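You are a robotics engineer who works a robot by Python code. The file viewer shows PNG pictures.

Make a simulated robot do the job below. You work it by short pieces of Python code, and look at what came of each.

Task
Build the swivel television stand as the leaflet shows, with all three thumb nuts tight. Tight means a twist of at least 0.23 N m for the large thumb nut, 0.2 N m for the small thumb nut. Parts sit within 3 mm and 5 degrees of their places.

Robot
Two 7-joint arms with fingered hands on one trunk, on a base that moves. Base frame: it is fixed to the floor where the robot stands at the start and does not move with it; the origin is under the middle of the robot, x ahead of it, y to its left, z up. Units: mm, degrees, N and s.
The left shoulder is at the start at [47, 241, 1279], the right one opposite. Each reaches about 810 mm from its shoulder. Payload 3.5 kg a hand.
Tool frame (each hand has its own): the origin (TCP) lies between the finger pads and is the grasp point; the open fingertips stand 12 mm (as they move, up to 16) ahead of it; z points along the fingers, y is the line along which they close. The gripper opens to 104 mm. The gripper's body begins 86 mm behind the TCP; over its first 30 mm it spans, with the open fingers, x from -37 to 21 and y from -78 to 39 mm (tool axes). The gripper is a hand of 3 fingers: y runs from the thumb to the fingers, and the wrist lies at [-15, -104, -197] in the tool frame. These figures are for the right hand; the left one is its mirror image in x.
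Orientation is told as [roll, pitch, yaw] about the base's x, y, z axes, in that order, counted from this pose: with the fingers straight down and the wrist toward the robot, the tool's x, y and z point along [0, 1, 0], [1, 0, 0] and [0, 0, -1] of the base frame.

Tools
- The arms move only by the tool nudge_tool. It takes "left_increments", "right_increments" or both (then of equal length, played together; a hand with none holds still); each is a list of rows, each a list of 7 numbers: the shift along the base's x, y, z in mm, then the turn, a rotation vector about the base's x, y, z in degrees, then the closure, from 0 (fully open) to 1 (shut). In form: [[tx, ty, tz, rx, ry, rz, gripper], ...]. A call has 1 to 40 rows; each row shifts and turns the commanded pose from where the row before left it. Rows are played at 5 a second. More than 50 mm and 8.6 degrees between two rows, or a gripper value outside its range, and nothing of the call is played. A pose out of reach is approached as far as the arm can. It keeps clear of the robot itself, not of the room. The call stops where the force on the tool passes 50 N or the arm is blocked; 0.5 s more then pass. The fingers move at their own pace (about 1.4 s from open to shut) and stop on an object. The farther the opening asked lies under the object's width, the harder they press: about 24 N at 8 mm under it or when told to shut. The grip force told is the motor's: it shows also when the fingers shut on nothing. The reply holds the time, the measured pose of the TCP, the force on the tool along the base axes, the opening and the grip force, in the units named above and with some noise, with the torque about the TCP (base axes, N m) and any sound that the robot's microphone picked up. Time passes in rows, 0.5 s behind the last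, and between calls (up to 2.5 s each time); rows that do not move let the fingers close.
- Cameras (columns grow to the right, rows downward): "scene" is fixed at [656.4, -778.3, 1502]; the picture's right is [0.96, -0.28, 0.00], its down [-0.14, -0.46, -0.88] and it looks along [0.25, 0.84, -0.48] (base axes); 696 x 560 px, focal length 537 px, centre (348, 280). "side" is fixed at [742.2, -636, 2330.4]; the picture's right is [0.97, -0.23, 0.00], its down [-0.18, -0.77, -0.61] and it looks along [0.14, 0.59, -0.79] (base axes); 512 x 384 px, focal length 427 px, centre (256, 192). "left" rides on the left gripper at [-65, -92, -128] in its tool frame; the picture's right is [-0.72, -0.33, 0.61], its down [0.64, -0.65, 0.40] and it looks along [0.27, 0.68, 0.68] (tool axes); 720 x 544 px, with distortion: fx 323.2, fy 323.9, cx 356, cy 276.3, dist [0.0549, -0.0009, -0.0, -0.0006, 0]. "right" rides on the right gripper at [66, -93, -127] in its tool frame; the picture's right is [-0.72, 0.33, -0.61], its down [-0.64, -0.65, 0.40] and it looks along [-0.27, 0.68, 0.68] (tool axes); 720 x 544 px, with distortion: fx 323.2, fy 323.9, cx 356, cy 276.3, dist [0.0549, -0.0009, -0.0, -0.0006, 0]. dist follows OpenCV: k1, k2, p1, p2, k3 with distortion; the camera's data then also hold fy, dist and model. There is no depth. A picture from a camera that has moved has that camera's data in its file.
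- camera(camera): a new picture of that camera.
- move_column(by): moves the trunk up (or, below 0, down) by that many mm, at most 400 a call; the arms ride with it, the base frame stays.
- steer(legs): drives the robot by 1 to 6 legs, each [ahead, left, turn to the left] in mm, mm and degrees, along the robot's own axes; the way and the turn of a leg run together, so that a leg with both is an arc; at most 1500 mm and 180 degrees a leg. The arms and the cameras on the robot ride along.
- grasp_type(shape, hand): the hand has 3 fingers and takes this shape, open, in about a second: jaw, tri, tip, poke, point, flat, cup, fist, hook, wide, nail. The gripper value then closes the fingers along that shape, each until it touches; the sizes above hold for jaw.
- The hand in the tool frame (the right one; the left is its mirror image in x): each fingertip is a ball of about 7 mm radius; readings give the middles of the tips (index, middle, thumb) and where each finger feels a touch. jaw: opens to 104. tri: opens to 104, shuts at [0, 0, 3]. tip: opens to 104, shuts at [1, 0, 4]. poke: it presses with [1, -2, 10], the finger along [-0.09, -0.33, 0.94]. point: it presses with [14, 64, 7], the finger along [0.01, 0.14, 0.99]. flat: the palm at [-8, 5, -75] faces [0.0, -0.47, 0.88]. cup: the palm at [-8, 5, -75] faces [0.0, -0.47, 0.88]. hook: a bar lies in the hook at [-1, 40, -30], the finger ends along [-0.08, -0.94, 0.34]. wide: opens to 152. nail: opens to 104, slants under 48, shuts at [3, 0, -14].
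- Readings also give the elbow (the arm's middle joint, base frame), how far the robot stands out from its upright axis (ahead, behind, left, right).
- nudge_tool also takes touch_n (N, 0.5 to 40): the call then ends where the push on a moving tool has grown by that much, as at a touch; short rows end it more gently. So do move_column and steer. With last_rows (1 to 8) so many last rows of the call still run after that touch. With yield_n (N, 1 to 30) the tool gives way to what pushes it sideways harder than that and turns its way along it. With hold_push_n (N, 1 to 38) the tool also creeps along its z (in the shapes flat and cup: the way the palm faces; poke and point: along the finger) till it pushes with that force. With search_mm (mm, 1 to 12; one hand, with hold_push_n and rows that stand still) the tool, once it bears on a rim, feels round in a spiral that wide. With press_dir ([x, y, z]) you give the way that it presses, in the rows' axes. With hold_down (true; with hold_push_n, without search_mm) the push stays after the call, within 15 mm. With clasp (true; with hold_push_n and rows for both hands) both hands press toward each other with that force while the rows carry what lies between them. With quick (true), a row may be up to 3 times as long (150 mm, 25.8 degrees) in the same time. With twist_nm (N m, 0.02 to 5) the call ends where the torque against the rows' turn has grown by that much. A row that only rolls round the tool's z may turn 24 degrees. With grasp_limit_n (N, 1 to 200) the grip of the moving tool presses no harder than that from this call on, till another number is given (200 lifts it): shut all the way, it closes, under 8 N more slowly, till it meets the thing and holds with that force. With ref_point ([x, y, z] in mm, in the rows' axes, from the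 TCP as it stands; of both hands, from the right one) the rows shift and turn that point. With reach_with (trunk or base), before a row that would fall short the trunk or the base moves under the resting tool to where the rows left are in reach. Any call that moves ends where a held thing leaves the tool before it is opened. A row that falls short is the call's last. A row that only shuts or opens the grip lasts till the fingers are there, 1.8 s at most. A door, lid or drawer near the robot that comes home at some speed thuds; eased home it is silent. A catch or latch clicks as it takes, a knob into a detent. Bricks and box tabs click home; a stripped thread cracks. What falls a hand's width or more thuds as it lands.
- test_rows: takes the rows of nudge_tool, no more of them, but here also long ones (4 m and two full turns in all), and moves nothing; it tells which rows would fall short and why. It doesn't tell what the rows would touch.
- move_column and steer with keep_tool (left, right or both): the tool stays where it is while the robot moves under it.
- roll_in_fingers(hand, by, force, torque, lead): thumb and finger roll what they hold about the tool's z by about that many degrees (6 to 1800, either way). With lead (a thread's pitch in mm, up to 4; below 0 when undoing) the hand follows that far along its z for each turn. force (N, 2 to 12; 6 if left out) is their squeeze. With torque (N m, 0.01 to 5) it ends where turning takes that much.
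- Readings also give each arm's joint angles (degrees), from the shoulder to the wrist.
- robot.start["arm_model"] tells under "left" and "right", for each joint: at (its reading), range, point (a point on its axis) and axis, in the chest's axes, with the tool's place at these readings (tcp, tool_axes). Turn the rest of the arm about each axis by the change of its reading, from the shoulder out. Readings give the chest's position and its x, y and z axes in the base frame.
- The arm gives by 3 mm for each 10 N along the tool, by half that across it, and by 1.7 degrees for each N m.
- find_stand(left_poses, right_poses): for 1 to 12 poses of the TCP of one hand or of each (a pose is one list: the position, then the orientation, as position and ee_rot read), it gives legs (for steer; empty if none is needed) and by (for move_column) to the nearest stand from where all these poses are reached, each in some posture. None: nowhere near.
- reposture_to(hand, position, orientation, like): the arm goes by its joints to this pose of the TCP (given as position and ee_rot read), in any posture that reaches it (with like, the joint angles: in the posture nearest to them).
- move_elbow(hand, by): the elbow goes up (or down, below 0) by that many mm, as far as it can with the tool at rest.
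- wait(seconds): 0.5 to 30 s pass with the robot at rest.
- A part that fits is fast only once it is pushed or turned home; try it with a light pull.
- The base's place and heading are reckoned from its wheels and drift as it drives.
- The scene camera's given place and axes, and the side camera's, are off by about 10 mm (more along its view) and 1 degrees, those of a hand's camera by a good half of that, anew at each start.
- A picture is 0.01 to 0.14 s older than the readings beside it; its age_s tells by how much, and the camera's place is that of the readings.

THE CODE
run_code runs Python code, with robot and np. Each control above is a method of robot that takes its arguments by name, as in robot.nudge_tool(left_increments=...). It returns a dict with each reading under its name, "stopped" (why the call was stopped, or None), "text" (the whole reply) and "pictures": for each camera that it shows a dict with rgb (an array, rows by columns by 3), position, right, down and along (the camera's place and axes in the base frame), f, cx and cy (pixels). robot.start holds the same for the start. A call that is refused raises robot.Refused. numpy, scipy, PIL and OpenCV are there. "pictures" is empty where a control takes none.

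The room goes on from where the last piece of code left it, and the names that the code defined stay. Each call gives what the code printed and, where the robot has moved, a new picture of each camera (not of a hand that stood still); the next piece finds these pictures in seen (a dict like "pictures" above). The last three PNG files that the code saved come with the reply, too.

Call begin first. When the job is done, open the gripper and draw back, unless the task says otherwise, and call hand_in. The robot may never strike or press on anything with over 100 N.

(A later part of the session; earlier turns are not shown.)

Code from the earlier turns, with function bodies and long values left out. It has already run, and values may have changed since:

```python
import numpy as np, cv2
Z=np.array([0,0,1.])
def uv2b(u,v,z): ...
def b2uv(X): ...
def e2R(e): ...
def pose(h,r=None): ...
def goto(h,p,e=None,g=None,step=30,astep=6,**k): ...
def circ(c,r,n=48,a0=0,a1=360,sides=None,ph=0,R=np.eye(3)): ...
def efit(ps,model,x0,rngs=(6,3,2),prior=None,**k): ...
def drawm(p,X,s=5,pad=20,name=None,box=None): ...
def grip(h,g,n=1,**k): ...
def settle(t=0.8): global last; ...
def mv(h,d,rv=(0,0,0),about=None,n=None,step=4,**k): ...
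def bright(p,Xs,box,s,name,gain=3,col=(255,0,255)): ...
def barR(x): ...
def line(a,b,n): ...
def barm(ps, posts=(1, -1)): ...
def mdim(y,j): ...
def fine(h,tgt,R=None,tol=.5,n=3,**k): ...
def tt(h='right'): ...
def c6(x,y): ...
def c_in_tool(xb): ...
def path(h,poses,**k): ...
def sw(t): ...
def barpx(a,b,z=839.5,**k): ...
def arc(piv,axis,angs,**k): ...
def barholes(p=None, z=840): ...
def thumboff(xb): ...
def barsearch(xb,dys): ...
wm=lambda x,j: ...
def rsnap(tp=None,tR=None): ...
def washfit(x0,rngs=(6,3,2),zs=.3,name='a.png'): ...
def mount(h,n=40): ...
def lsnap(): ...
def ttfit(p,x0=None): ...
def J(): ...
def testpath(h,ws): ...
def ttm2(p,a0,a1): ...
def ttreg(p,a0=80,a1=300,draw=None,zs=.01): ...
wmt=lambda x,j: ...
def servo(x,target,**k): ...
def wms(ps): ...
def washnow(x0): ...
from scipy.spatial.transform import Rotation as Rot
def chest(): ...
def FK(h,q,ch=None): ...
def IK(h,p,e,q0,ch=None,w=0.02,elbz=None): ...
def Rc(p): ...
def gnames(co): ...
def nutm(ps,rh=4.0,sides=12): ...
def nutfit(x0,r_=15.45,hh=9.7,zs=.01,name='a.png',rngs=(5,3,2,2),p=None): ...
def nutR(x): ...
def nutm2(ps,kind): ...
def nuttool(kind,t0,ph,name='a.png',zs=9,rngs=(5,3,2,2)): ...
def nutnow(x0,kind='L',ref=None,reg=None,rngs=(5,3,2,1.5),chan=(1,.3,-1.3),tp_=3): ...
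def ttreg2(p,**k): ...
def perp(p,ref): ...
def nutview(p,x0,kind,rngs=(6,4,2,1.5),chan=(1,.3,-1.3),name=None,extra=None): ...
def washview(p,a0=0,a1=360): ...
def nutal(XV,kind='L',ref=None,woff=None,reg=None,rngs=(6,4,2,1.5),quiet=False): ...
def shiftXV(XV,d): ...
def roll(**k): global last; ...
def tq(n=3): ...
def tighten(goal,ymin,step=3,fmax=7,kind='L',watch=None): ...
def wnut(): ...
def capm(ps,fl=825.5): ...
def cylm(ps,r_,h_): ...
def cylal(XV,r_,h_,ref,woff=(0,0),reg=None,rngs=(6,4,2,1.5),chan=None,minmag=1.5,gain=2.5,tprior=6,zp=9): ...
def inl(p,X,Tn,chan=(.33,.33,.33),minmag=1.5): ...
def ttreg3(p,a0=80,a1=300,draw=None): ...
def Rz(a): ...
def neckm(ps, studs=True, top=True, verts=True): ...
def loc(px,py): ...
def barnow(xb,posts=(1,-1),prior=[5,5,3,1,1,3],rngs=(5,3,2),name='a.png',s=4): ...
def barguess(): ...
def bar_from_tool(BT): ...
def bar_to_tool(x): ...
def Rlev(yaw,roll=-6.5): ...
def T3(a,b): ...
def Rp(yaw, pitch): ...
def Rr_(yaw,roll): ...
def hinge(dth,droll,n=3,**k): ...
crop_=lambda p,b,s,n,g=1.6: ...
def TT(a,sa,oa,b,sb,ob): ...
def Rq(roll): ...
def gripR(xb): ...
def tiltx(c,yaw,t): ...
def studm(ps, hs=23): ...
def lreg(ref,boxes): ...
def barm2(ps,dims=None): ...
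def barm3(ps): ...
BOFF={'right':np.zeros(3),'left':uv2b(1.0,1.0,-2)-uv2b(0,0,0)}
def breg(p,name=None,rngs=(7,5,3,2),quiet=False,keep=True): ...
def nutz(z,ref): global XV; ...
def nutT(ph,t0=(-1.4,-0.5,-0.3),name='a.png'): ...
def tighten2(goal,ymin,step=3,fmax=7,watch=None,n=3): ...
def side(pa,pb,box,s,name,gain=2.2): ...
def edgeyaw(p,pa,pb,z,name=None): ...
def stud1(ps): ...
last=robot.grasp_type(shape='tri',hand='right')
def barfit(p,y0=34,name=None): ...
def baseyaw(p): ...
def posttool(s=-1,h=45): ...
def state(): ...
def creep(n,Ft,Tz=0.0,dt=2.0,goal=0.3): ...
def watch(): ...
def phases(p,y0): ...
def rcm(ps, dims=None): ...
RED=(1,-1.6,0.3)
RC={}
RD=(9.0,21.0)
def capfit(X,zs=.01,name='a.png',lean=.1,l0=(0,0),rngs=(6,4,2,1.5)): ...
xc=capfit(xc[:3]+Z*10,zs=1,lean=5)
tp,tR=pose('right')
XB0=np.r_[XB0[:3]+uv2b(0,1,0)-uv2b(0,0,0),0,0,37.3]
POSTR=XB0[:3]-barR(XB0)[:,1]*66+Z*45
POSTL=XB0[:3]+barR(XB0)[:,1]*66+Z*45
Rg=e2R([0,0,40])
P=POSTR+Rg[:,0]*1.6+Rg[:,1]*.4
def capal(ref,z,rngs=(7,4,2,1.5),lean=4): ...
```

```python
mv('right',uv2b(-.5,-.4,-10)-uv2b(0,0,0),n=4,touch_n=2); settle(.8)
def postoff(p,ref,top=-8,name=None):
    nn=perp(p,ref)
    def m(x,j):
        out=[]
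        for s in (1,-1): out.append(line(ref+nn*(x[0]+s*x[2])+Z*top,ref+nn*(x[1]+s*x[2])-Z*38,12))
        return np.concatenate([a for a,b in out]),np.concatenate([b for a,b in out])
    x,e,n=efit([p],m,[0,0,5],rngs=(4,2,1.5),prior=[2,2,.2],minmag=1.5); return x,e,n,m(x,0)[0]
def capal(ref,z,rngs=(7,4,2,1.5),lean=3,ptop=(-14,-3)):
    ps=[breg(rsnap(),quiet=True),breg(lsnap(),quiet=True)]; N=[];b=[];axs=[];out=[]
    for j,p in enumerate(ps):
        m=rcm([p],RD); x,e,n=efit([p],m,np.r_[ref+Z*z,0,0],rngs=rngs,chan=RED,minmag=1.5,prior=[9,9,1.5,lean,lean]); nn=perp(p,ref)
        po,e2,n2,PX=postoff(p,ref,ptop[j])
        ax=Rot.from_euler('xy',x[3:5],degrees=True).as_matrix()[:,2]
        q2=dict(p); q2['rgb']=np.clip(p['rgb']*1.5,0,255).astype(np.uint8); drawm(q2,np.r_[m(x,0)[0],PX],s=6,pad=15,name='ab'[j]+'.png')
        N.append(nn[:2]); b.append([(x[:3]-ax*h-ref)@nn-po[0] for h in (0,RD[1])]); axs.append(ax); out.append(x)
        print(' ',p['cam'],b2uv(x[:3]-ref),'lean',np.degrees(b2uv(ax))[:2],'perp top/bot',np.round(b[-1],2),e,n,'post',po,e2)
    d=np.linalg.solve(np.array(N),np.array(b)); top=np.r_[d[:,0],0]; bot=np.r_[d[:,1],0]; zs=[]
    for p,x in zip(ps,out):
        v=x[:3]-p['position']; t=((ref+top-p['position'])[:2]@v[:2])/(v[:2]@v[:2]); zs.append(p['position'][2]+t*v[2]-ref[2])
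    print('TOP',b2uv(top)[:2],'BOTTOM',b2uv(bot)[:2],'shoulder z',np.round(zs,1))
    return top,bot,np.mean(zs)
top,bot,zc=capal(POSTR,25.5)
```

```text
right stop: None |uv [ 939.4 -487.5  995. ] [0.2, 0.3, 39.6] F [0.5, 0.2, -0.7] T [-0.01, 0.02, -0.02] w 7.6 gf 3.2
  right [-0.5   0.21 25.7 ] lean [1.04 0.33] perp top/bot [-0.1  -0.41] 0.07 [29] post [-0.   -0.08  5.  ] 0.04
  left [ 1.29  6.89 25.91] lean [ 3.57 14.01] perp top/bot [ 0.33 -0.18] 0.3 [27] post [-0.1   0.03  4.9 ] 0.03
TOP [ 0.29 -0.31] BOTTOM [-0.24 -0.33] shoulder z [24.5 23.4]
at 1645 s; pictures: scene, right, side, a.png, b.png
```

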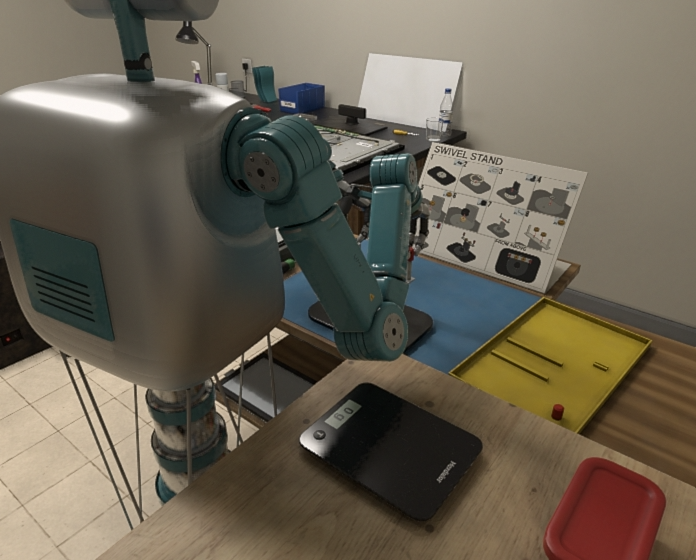

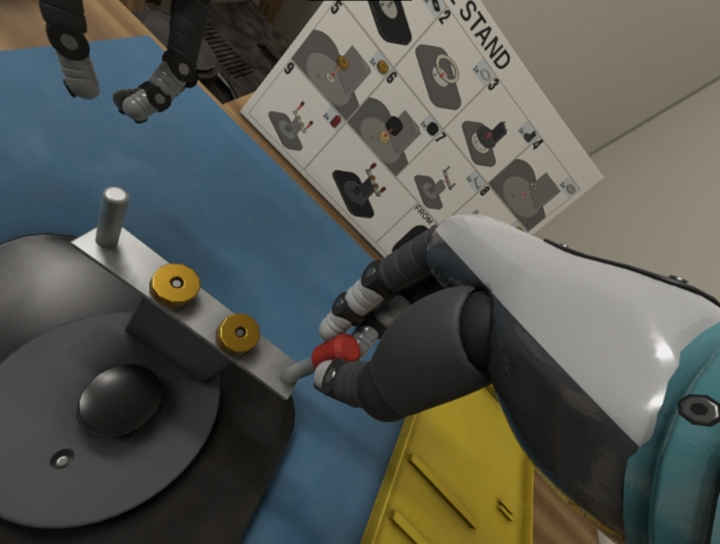

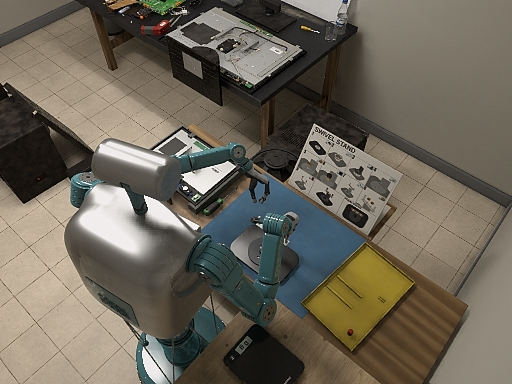

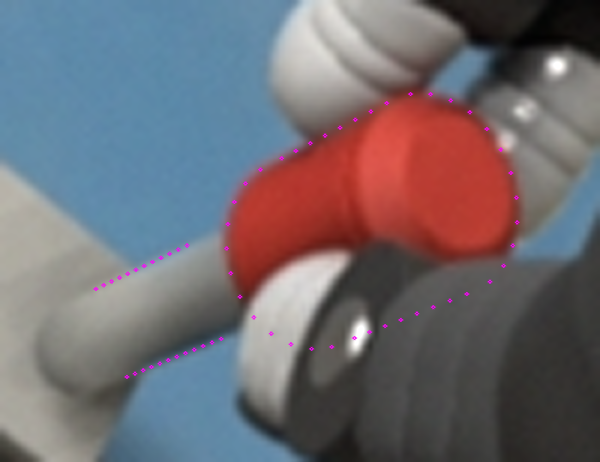

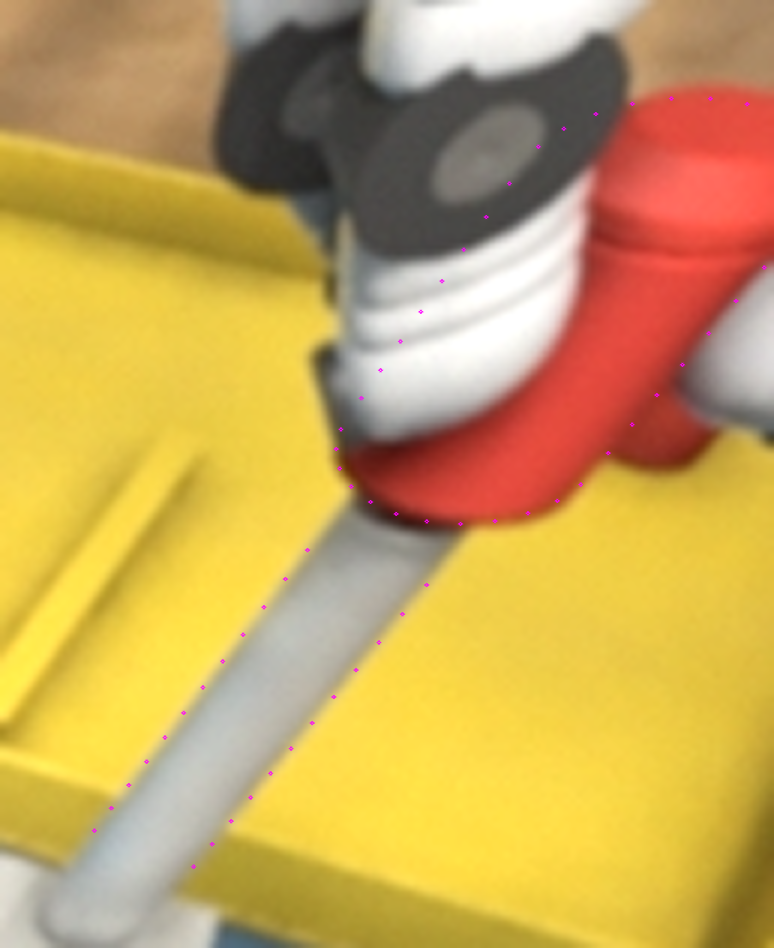

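```python
z0=pose('right')[0][2]
mv('right',uv2b(.2,.3,-1)-uv2b(0,0,0),n=1)
r=mv('right',(0,0,-24),n=24,touch_n=2.0); settle(.8); tt()
dz=pose('right')[0][2]-z0; print(dz)
top,bot,zc=capal(POSTR,24.5+dz,ptop=(-28,-20),lean=1.5)
```

```text
right stop: None |uv [ 939.5 -487.8  993.8] [0.1, 0.2, 39.6] F [-1.1, -0.4, 0.1] T [0.04, -0.01, 0.0] w 7.6 gf 3.8
right stop: stopped in row 24 (right hand): the force on the tool changed by as much as was asked; the |uv [ 938.9 -487.1  972.5] [0.3, 0.2, 39.7] F [0.2, 0.4, 1.5] T [0.04, 0.02, 0.0] w 7.6 gf 5.0
tips [[8.6, 10.2, 3.9], [-9.0, 10.7, 3.7], [-2.0, -13.7, 3.1]] touch [[5.4, 5.6, 4.2], [-5.5, 6.2, 3.9], [-0.2, -7.7, 3.6]] meanF [0.13, -0.24, 1.37]
-22.700000000000045
  right [-0.75 -0.48  3.45] lean [0.29 0.1 ] perp top/bot [-1.29 -1.38] 0.11 [29] post [ 0.48 -0.42  4.69] 0.3
  left [ 2.6  11.91  8.85] lean [0.13 0.2 ] perp top/bot [0.96 0.93] 0.25 [35] post [-0.2   0.27  4.91] 0.09
TOP [ 0.67 -1.96] BOTTOM [ 0.62 -2.03] shoulder z [1.  2.9]
at 1651 s; pictures: scene, right, side, a.png, b.png
```

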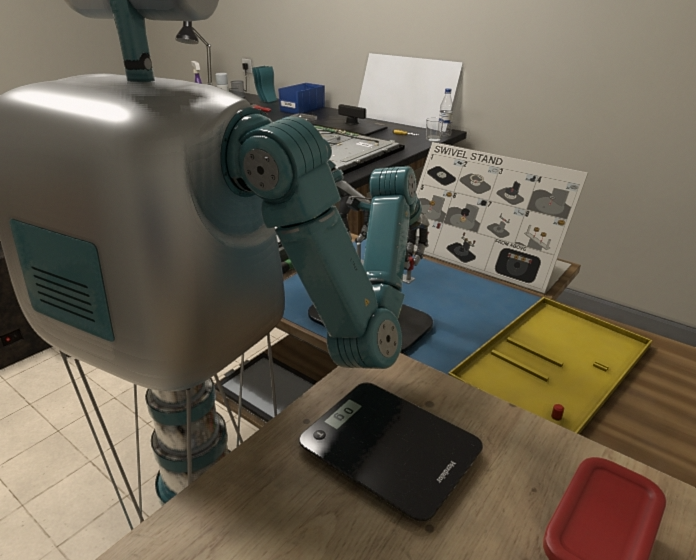

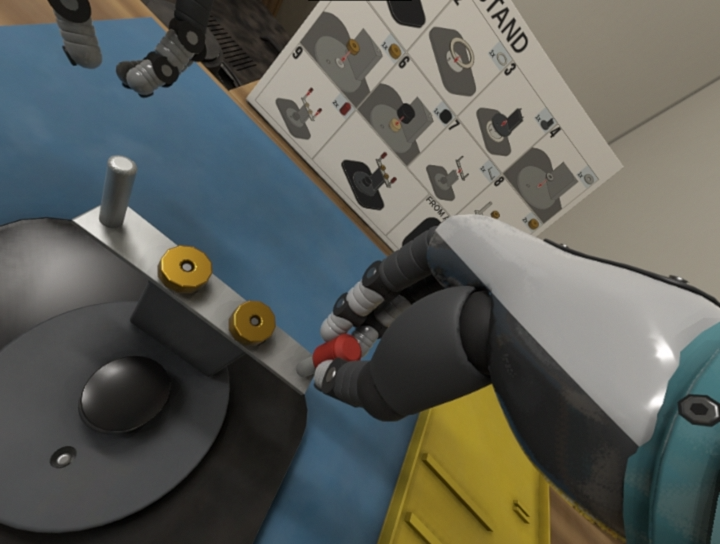

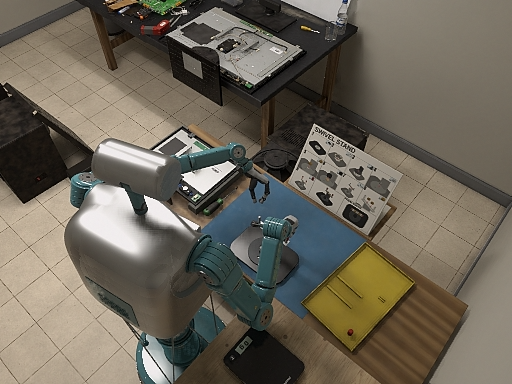

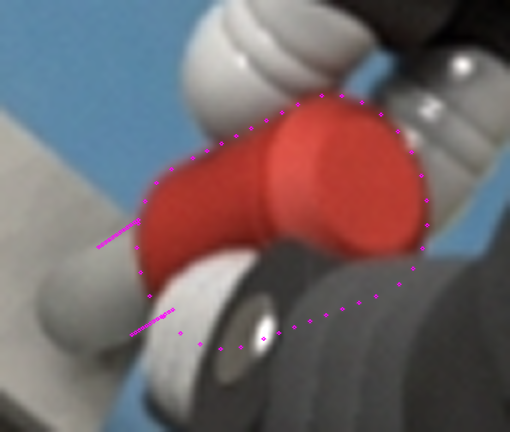

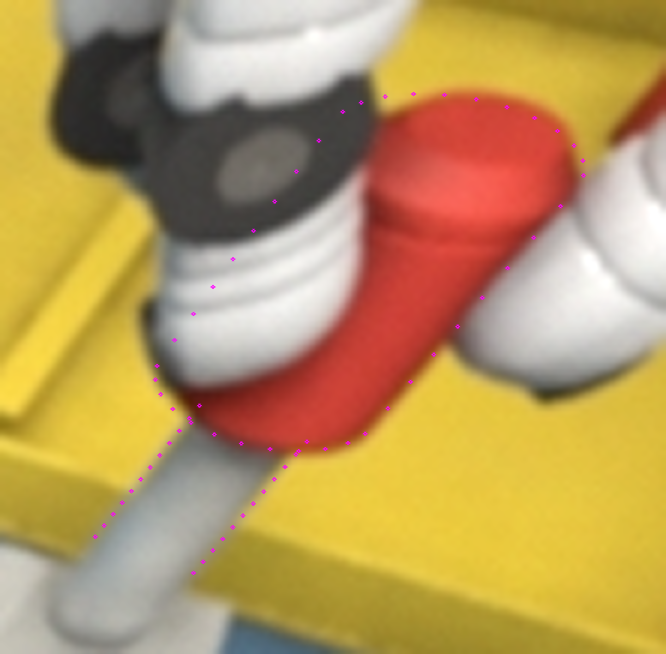

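```python
grip('right',1.0,3,grasp_limit_n=10); tt()
def snd(r): return [l for l in r['text'].split('\n') if 'heard' in l or 'sound' in l]
for i in range(10):
    r=mv('right',(0,0,-0.6),n=1,quiet=True); s=snd(r); settle(.5); s+=snd(last)
    F=np.array(last['right_mean force']); print(pose('right')[0][2],F,last['right_grip_width'],last['right_grip_force'],s)
    if s or F[2]>9: break
tt()
```

```text
right stop: None |uv [ 938.9 -487.1  972.4] [0.3, 0.2, 39.7] F [-0.1, -0.3, 1.0] T [0.03, -0.03, -0.01] w 8.9 gf 7.0
tips [[9.1, 10.4, 5.0], [-8.7, 11.3, 3.9], [-0.9, -13.8, 3.0]] touch [[4.9, 6.7, 4.1], [-6.0, 7.9, 4.1], [-0.4, -8.2, 3.2]] meanF [-0.02, 0.01, 0.85]
972.3 [-0.08  0.    2.14] 7.5 7.0 []
972.2 [-0.48 -0.15  2.38] 7.5 10.1 []
971.9 [ 0.17 -0.19  4.74] 7.5 10.4 []
971.9 [ 0.21 -0.25  4.62] 7.5 9.6 []
971.6 [ 0.13 -0.12  6.37] 7.5 10.1 []
971.5 [ 0.18 -0.12  6.  ] 7.5 9.6 []
971.6 [ 0.01 -0.48  6.45] 8.1 9.9 []
971.4 [ 0.31 -0.47  8.32] 8.2 10.4 []
971.4 [ 0.15 -0.34  8.27] 8.2 10.0 []
971.1 [ 0.54  1.08 10.13] 8.0 9.6 ['heard: snap']
tips [[8.5, 9.7, 4.0], [-8.7, 10.4, 3.0], [-0.9, -13.8, 3.0]] touch [[4.8, 6.1, 4.5], [-6.5, 7.8, 4.9], [-0.5, -7.9, 3.2]] meanF [0.54, 1.08, 10.13]
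at 1661 s; pictures: scene, side
```

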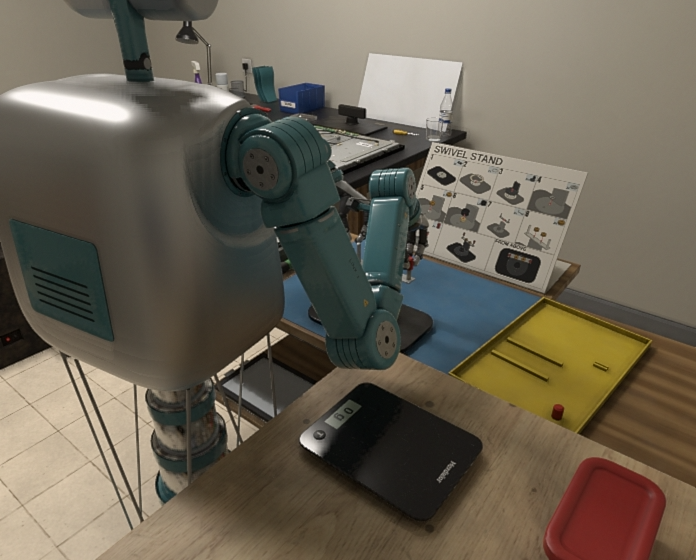

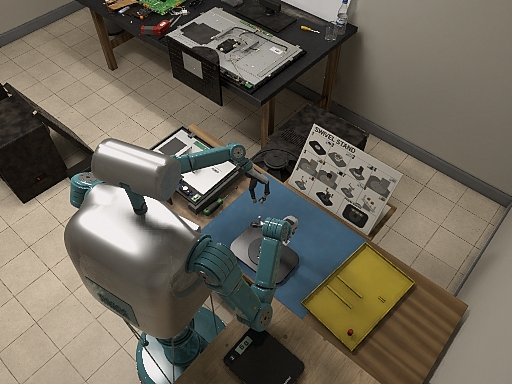

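```python
for i in range(12):
    r=mv('right',(0,0,0.7),n=1,quiet=True); s=snd(r); settle(.5); s+=snd(last)
    F=np.array(last['right_mean force']); print(pose('right')[0][2],F,s)
    if s or F[2]<-2: break
mv('right',(0,0,-0.7),n=1); 
grip('right',0.68,1); settle(.5); tt()
mv('right',(0,0,32),n=6); 
goto('right',uv2b(975,-500,1008),[0,0,38],step=10); settle(.6)
a=breg(rsnap()); b=breg(lsnap())
x,e,n=efit([a,b],rcm([a,b],RD),np.r_[POSTR+Z*1,0,0],rngs=(5,3,2),chan=RED,minmag=1.5,prior=[9,9,9,5,5]); print(b2uv(x[:3]-POSTR),x[3:],e,n)
for j,p in enumerate((a,b)):
    q2=dict(p); q2['rgb']=np.clip(p['rgb']*1.5,0,255).astype(np.uint8); drawm(q2,rcm([a,b],RD)(x,j)[0],s=6,pad=35,name='ab'[j]+'.png')
```

```text
971.2 [ 0.12 -0.19  8.67] []
971.2 [ 0.02 -0.42  8.98] []
971.3 [ 0.29 -0.32  6.96] []
971.8 [1.21 0.65 5.78] []
971.9 [0.58 0.35 4.75] []
972.1 [ 0.21 -0.13  3.03] []
972.1 [0.59 0.04 2.89] []
971.6 [0.11 0.09 0.98] []
971.7 [-0.05  0.25  0.14] []
972.1 [ 0.   -0.39 -2.18] []
right stop: None |uv [ 938.3 -488.5  971.9] [0.2, 0.1, 39.6] F [-0.1, -0.1, -0.8] T [0.01, -0.01, 0.01] w 8.2 gf 10.0
right stop: None |uv [ 938.3 -488.5  972.1] [0.2, 0.1, 39.7] F [0.3, 0.2, -0.7] T [0.0, -0.02, 0.0] w 33.4 gf 0.0
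tips [[8.8, 24.2, 3.3], [-9.0, 23.3, 4.1], [-0.7, -25.3, 3.5]] touch None meanF [0.23, 0.01, 0.1]
right stop: None |uv [ 938.7 -486.5 1004.7] [0.2, 0.0, 39.7] F [-0.2, -0.1, 0.4] T [-0.01, 0.03, -0.01] w 33.6 gf 0.0
right stop: None |uv [ 974.6 -500.6 1007.1] [-0.1, 0.3, 37.9] F [0.0, 0.3, 0.9] T [-0.05, 0.01, 0.0] w 33.4 gf 0.2
 breg right [0.49 0.1  1.3 ] [ 0.06 -0.3  37.11] 0.2 [60]
 breg left [0.76 2.57 1.49] [ 0.26  0.05 37.27] 0.31 [81]
[0.1  0.06 2.89] [-0.2  -0.27] 0.15 [40, 40]
at 1675 s; pictures: scene, right, side, a.png, b.png
```

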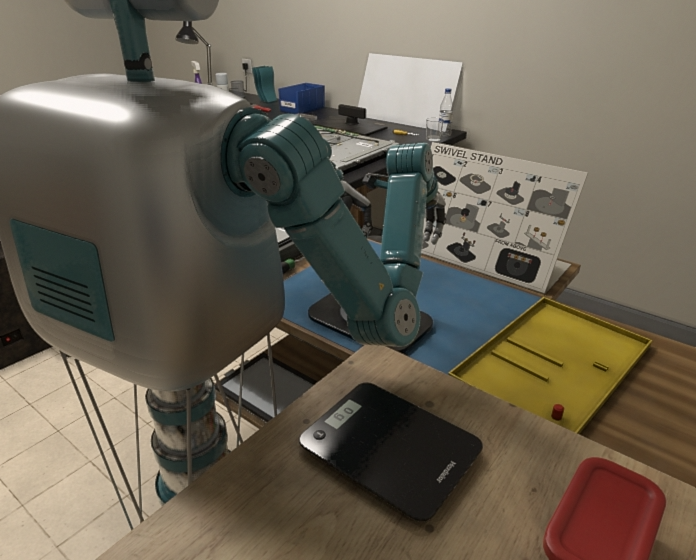

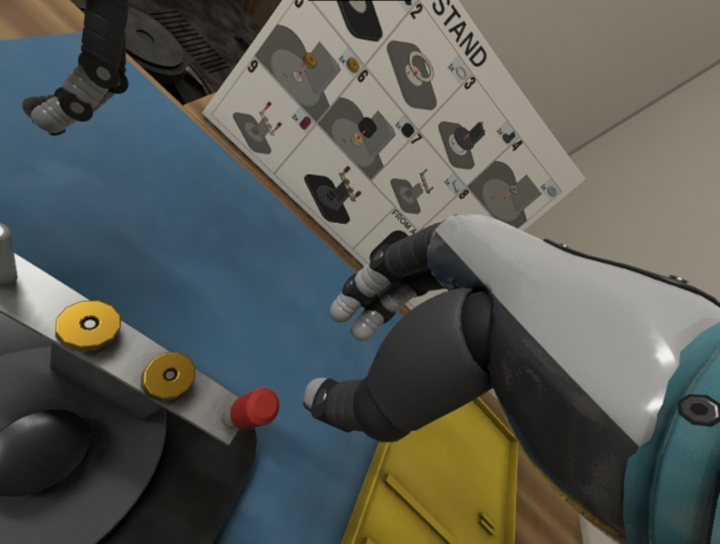

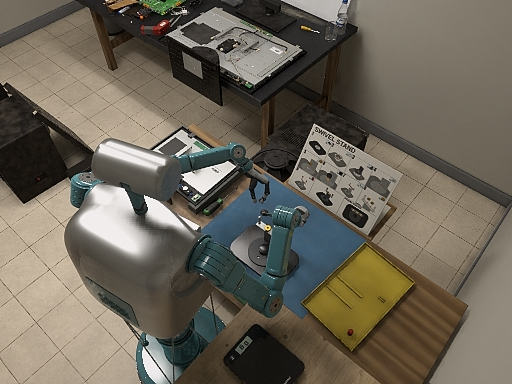

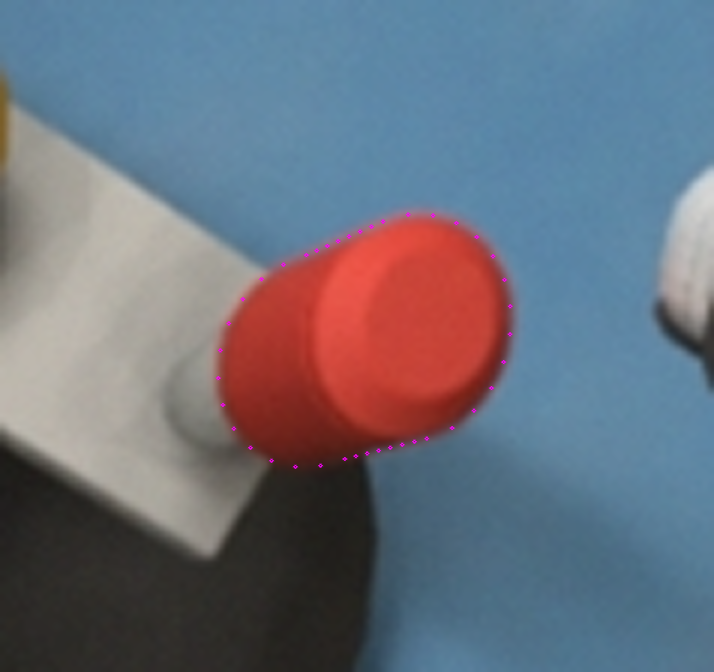

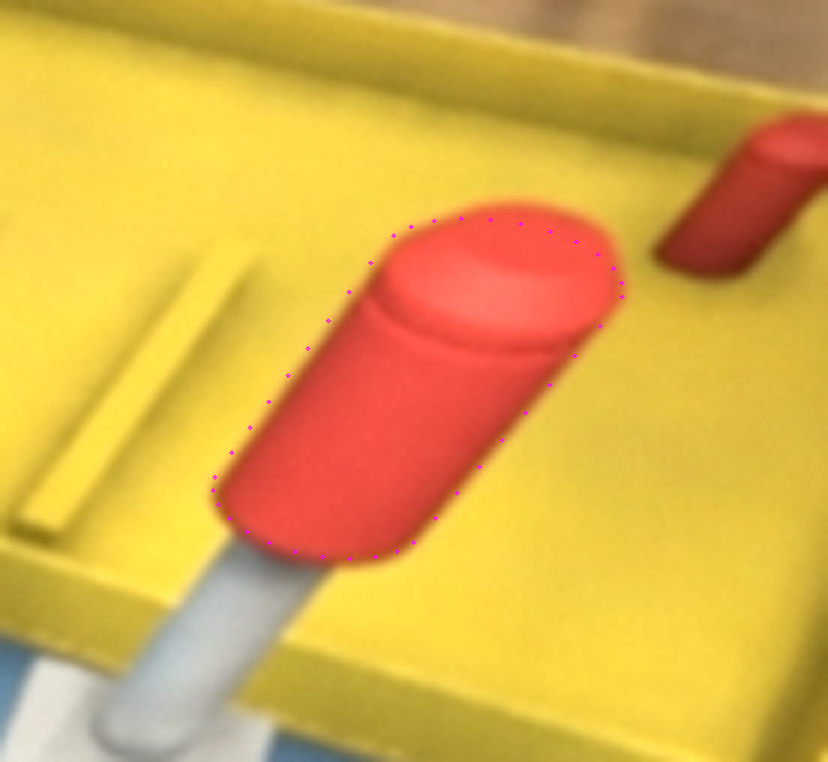

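```python
for yaw in (40,50,60):
    testpath('right',[(uv2b(990,-380,1008),[0,0,yaw]),(np.r_[POSTL[:2],1005],[0,0,yaw]),(np.r_[POSTL[:2],968],[0,0,yaw])])
lp,lR=pose('left')
goto('left',lp+uv2b(8,22,25)-uv2b(0,0,0),step=8)
X=RC['r2'][:3].copy(); X[2]=847.5
Rg=e2R([0,0,0])
testpath('right',[(uv2b(1010,-650,980),[0,0,15]),(uv2b(900,-840,905),[0,0,0]),(np.r_[X[:2],872],[0,0,0]),(np.r_[X[:2],840],[0,0,0])])
goto('right',uv2b(1010,-650,980),[0,0,15],step=25)
goto('right',uv2b(900,-840,905),[0,0,0],step=25)
goto('right',np.r_[X[:2],0]+Rg[:,0]*1.3+Z*872,Rg,g=0.68,step=10); settle(.8); J(); tt()
xc=capfit(X)
```

```text
every row is in reach
every row is in reach
every row is in reach
left stop: None |uv [1017.5 -261.4  962.3] [-33.8, 13.0, -1.1] F [0.6, -0.3, 1.3] T [-0.02, 0.02, -0.05] w 10.4 gf 0.0
every row is in reach
right stop: None |uv [1010.2 -649.9  978.8] [-0.1, -0.2, 15.2] F [0.5, 0.5, -0.3] T [-0.02, 0.02, 0.02] w 33.4 gf 0.0
right stop: None |uv [ 900.9 -840.5  906.1] [0.3, -0.1, 0.0] F [0.2, 0.1, 0.7] T [0.03, 0.03, 0.01] w 33.4 gf 0.1
right stop: None |uv [ 852.9 -858.7  871.8] [-0.1, -0.1, 0.0] F [-0.4, -0.9, 0.2] T [0.01, 0.01, -0.03] w 33.4 gf 0.0
elbow [ 534. -652. 1021.] [-16.0, 23.1, 53.3, 100.9, 27.9, -67.6, 4.5]
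tips [[8.8, 24.2, 3.3], [-9.0, 23.3, 4.1], [-0.7, -25.3, 3.5]] touch None meanF [0.09, -0.15, -0.22]
cap [ 852.78 -859.55  847.5 ] tool [-0.56  0.2  24.4 ] up in tool [-0.2  0.1] 0.09 [40]
at 1684 s; pictures: scene, right, left, side, a.png
```

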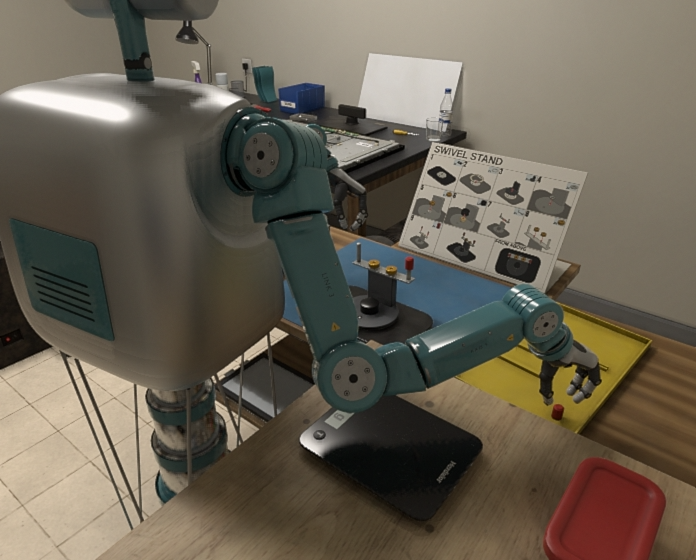

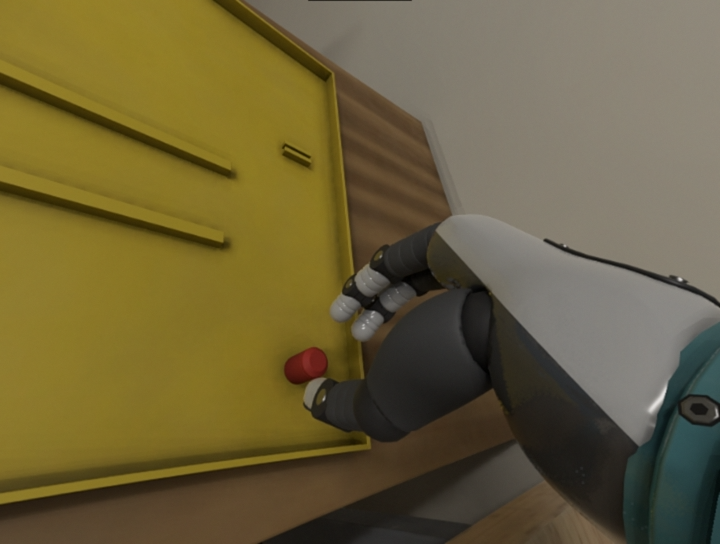

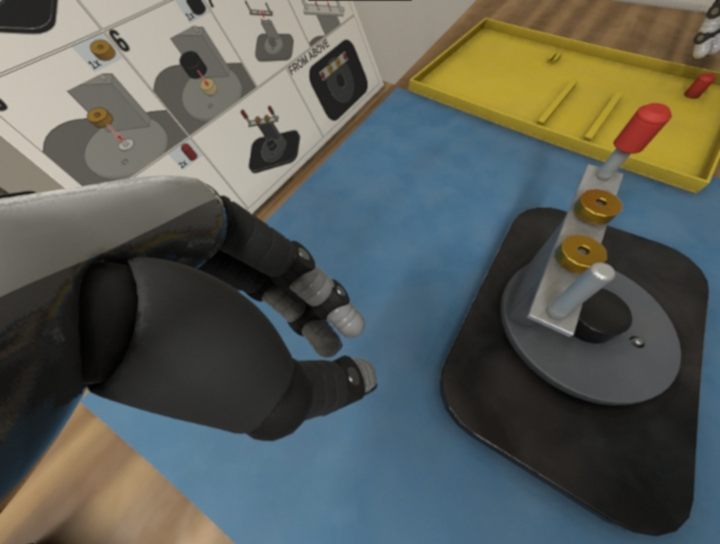

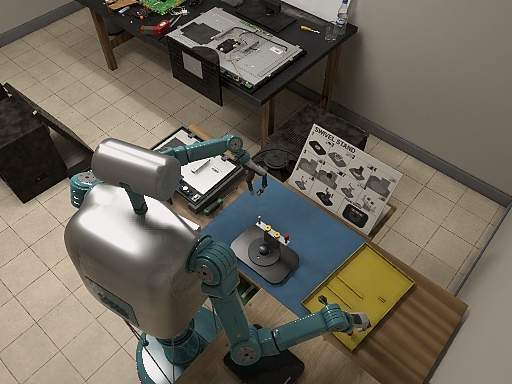

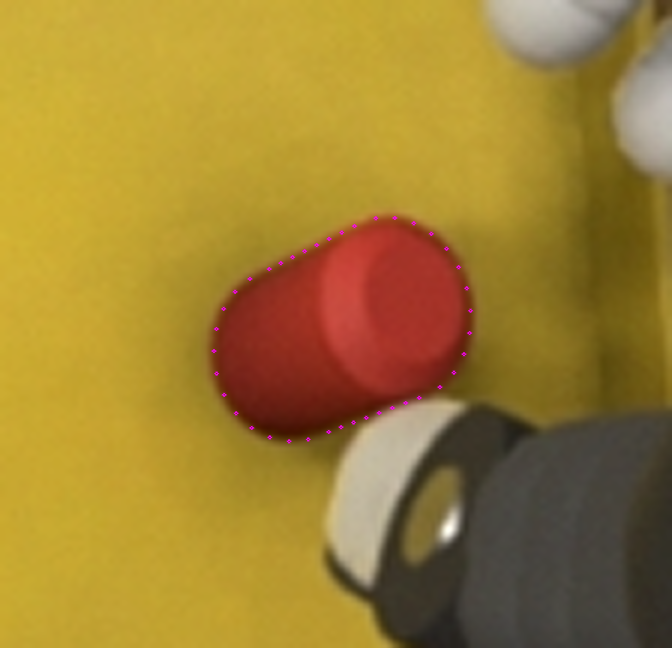

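```python
tp,tR=pose('right'); mv('right',tR[:,0]*0.8+tR[:,1]*0.2+np.array([0,0,-29.5]),n=12,touch_n=2.5); settle(.8); tt(); J()
xc=capfit(xc[:3])
```

```text
right stop: None |uv [ 853.  -858.   841.6] [-0.2, -0.1, 0.0] F [0.1, 0.0, -0.1] T [0.01, 0.0, 0.03] w 33.4 gf 0.2
tips [[8.8, 24.2, 3.3], [-9.0, 23.3, 4.1], [-0.7, -25.3, 3.5]] touch None meanF [0.08, -0.11, 0.04]
elbow [ 535. -642. 1017.] [-15.1, 21.6, 51.5, 96.5, 26.8, -62.4, 3.2]
cap [ 852.01 -860.22  847.5 ] tool [-2.25  0.62 -5.89] up in tool [-0.2  0.1] 0.11 [40]
at 1687 s; pictures: scene, right, side, a.png
```

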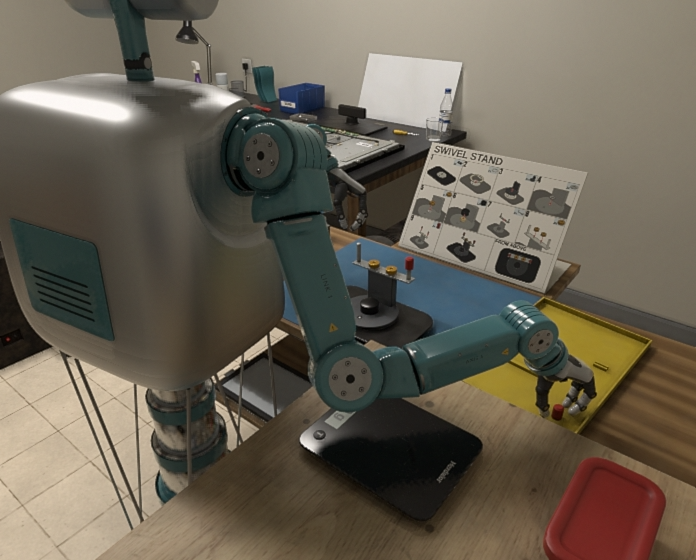

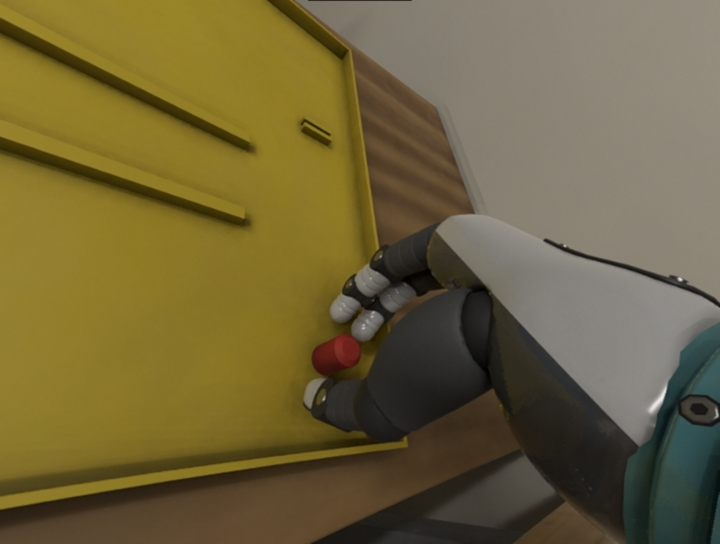

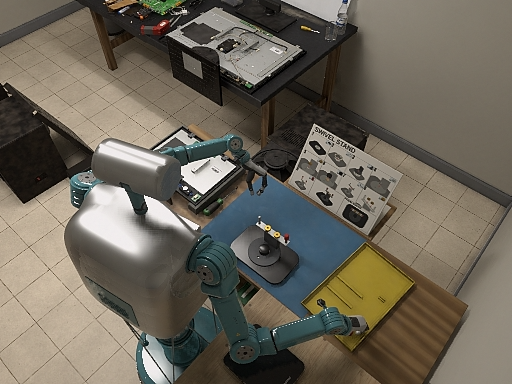

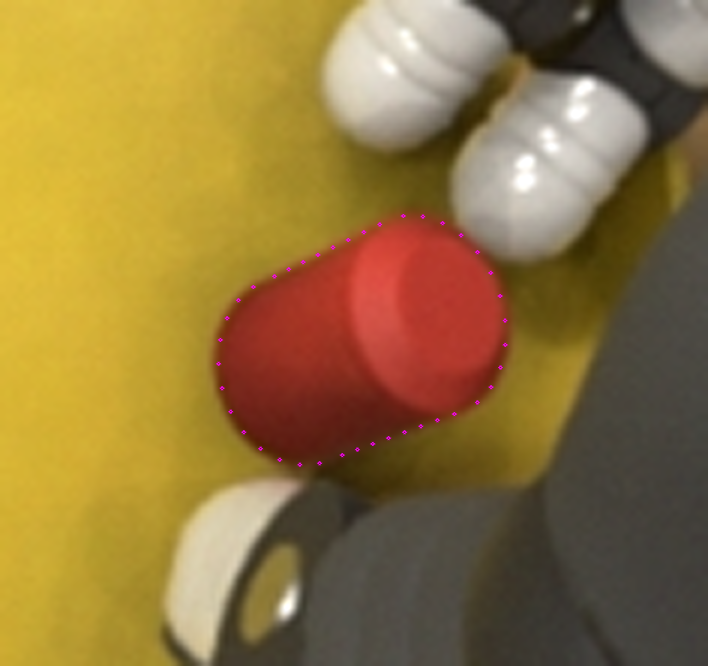

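```python
tp,tR=pose('right'); mv('right',-tR[:,0]*1.0+tR[:,1]*0.5); settle(.5)
xc=capfit(xc[:3])
grip('right',1.0,1,grasp_limit_n=5); grip('right',1.0,3,grasp_limit_n=5); tt()
mv('right',(0,0,10),n=4); settle(.6); tt()
xc=capfit(xc[:3]+Z*10,zs=1,lean=5)
```

```text
right stop: None |uv [ 853.1 -859.9  840.9] [-0.2, -0.1, 0.0] F [0.7, -0.1, 0.0] T [-0.02, -0.01, 0.03] w 33.4 gf 0.1
cap [ 852.37 -860.15  847.5 ] tool [-0.69 -0.52 -6.5 ] up in tool [-0.2  0.1] 0.11 [40]
right stop: None |uv [ 853.3 -859.8  841.1] [-0.2, -0.1, 0.0] F [-0.3, 0.3, -0.1] T [0.02, -0.01, 0.02] w 10.3 gf 3.9
right stop: None |uv [ 853.3 -859.8  841.1] [-0.2, -0.1, 0.0] F [-0.1, -0.1, 0.8] T [-0.04, -0.03, -0.03] w 10.5 gf 3.7
tips [[9.4, 12.7, 4.2], [-9.4, 11.1, 4.0], [0.0, -12.9, 2.8]] touch [[4.1, 8.3, 3.3], [-5.1, 7.1, 3.6], [-0.8, -6.7, 3.0]] meanF [-0.04, -0.03, 0.17]
right stop: None |uv [ 853.3 -858.   851.1] [-0.2, -0.1, 0.0] F [0.1, -0.3, -1.0] T [-0.02, -0.01, 0.0] w 11.1 gf 3.0
tips [[9.4, 12.7, 4.2], [-9.4, 11.1, 4.0], [0.0, -12.9, 2.8]] touch [[5.1, 9.3, 4.3], [-5.0, 7.1, 3.9], [-0.1, -7.3, 4.1]] meanF [-0.35, -0.1, 0.04]
cap [ 853.87 -859.67  857.54] tool [-0.92  1.51 -6.54] up in tool [-2.31  2.4 ] 0.14 [33]
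at 1692 s; pictures: scene, right, side, a.png
```

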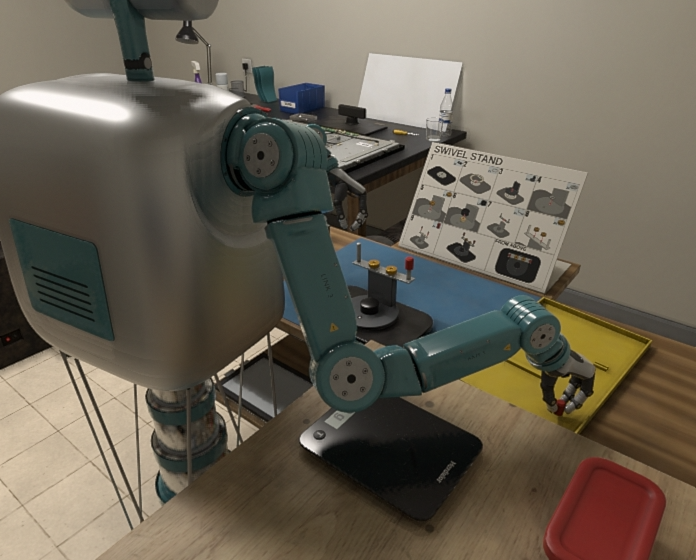

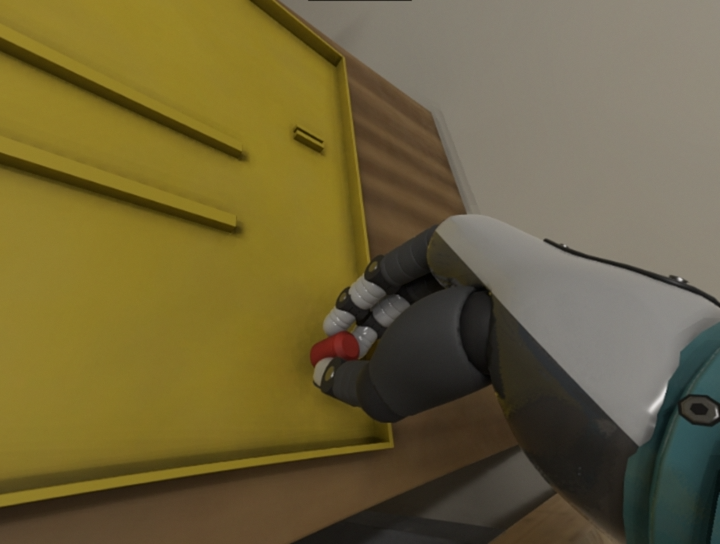

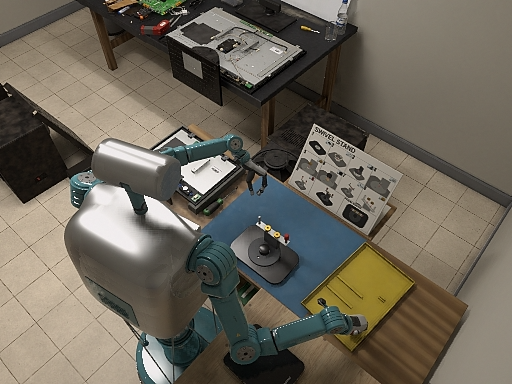

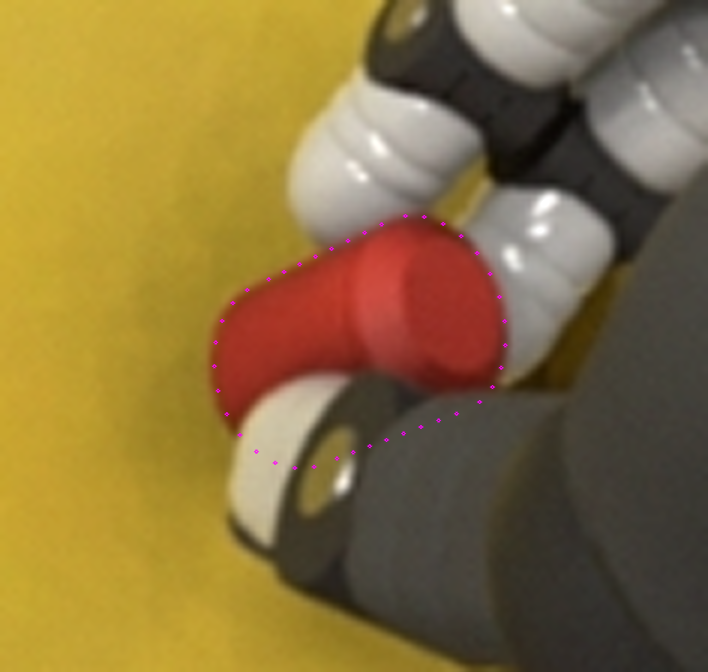

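```python
Rg=e2R([0,0,40]); P=POSTL+Rg[:,0]*0.9-Rg[:,1]*1.2
goto('right',uv2b(865,-845,890),[0,0,3],step=12)
goto('right',uv2b(1000,-640,910),[0,0,20],step=22)
goto('right',uv2b(1005,-540,1008),[0,0,36],step=18); tt(); J()
goto('right',uv2b(975,-400,1008),[0,0,40],step=15,touch_n=4); J()
goto('right',np.r_[P[:2],1004],Rg,step=8,touch_n=4); settle(.8); tt(); J()
a=breg(rsnap(),'c.png'); b=breg(lsnap())
top,bot,zc=capal(POSTL,pose('right')[0][2]+6.5-1.5-POSTL[2],ptop=(-8,-3))
```

```text
right stop: None |uv [ 865.3 -846.7  890.8] [-0.3, 0.2, 2.7] F [0.4, 0.6, -0.1] T [0.01, -0.02, -0.02] w 11.0 gf 4.0
right stop: None |uv [ 999.8 -639.   910. ] [0.2, 0.2, 20.1] F [0.1, 0.2, 0.0] T [0.01, 0.0, -0.02] w 9.8 gf 5.1
right stop: None |uv [1006.  -540.8 1006.7] [0.0, -0.1, 36.0] F [-0.3, -0.8, 0.0] T [0.01, 0.01, 0.0] w 8.8 gf 4.5
tips [[9.4, 12.7, 4.2], [-9.8, 9.5, 4.4], [1.1, -13.1, 2.9]] touch [[4.6, 9.1, 4.0], [-4.7, 6.9, 3.7], [0.7, -6.9, 3.1]] meanF None
elbow [ 697. -610. 1020.] [17.9, 23.9, 9.1, 122.1, 19.5, -100.3, 12.7]
right stop: None |uv [ 975.4 -400.  1009. ] [0.2, 0.0, 40.3] F [-1.1, 0.1, 0.2] T [-0.01, 0.0, 0.02] w 9.6 gf 5.2
elbow [ 711. -539. 1010.] [22.4, 12.8, -12.6, 127.5, 4.5, -107.2, 22.5]
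right stop: None |uv [ 933.3 -355.  1005.1] [0.3, 0.0, 39.7] F [-0.1, 0.5, 0.1] T [0.0, 0.01, -0.01] w 8.1 gf 5.0
tips [[9.4, 12.7, 4.2], [-8.8, 10.9, 4.4], [0.0, -12.8, 2.5]] touch [[5.4, 9.1, 4.2], [-5.1, 6.6, 3.8], [0.2, -7.0, 3.2]] meanF [0.15, -0.32, -0.11]
elbow [ 708. -533. 1007.] [22.1, 13.0, -25.3, 132.6, -0.4, -111.7, 33.5]
 breg right [0.97 0.49 1.07] [ 0.01 -0.02 37.37] 0.22 [79]
 breg left [0.17 4.01 1.61] [-0.22  0.03 37.63] 0.33 [69]
  right [-1.16 -0.05 33.82] lean [ 2.21 -4.39] perp top/bot [-0.6   0.35] 0.13 [33] post [-0.05  0.05  5.01] 0.05
  left [-1.52  2.33 35.16] lean [ 1.55 -1.34] perp top/bot [-2.33 -3.03] 0.22 [34] post [ 0.08 -0.34  5.01] 0.12
TOP [-2.23  0.67] BOTTOM [-2.51  1.95] shoulder z [35.4 33.9]
at 1708 s; pictures: scene, right, side, c.png, a.png, b.png
```

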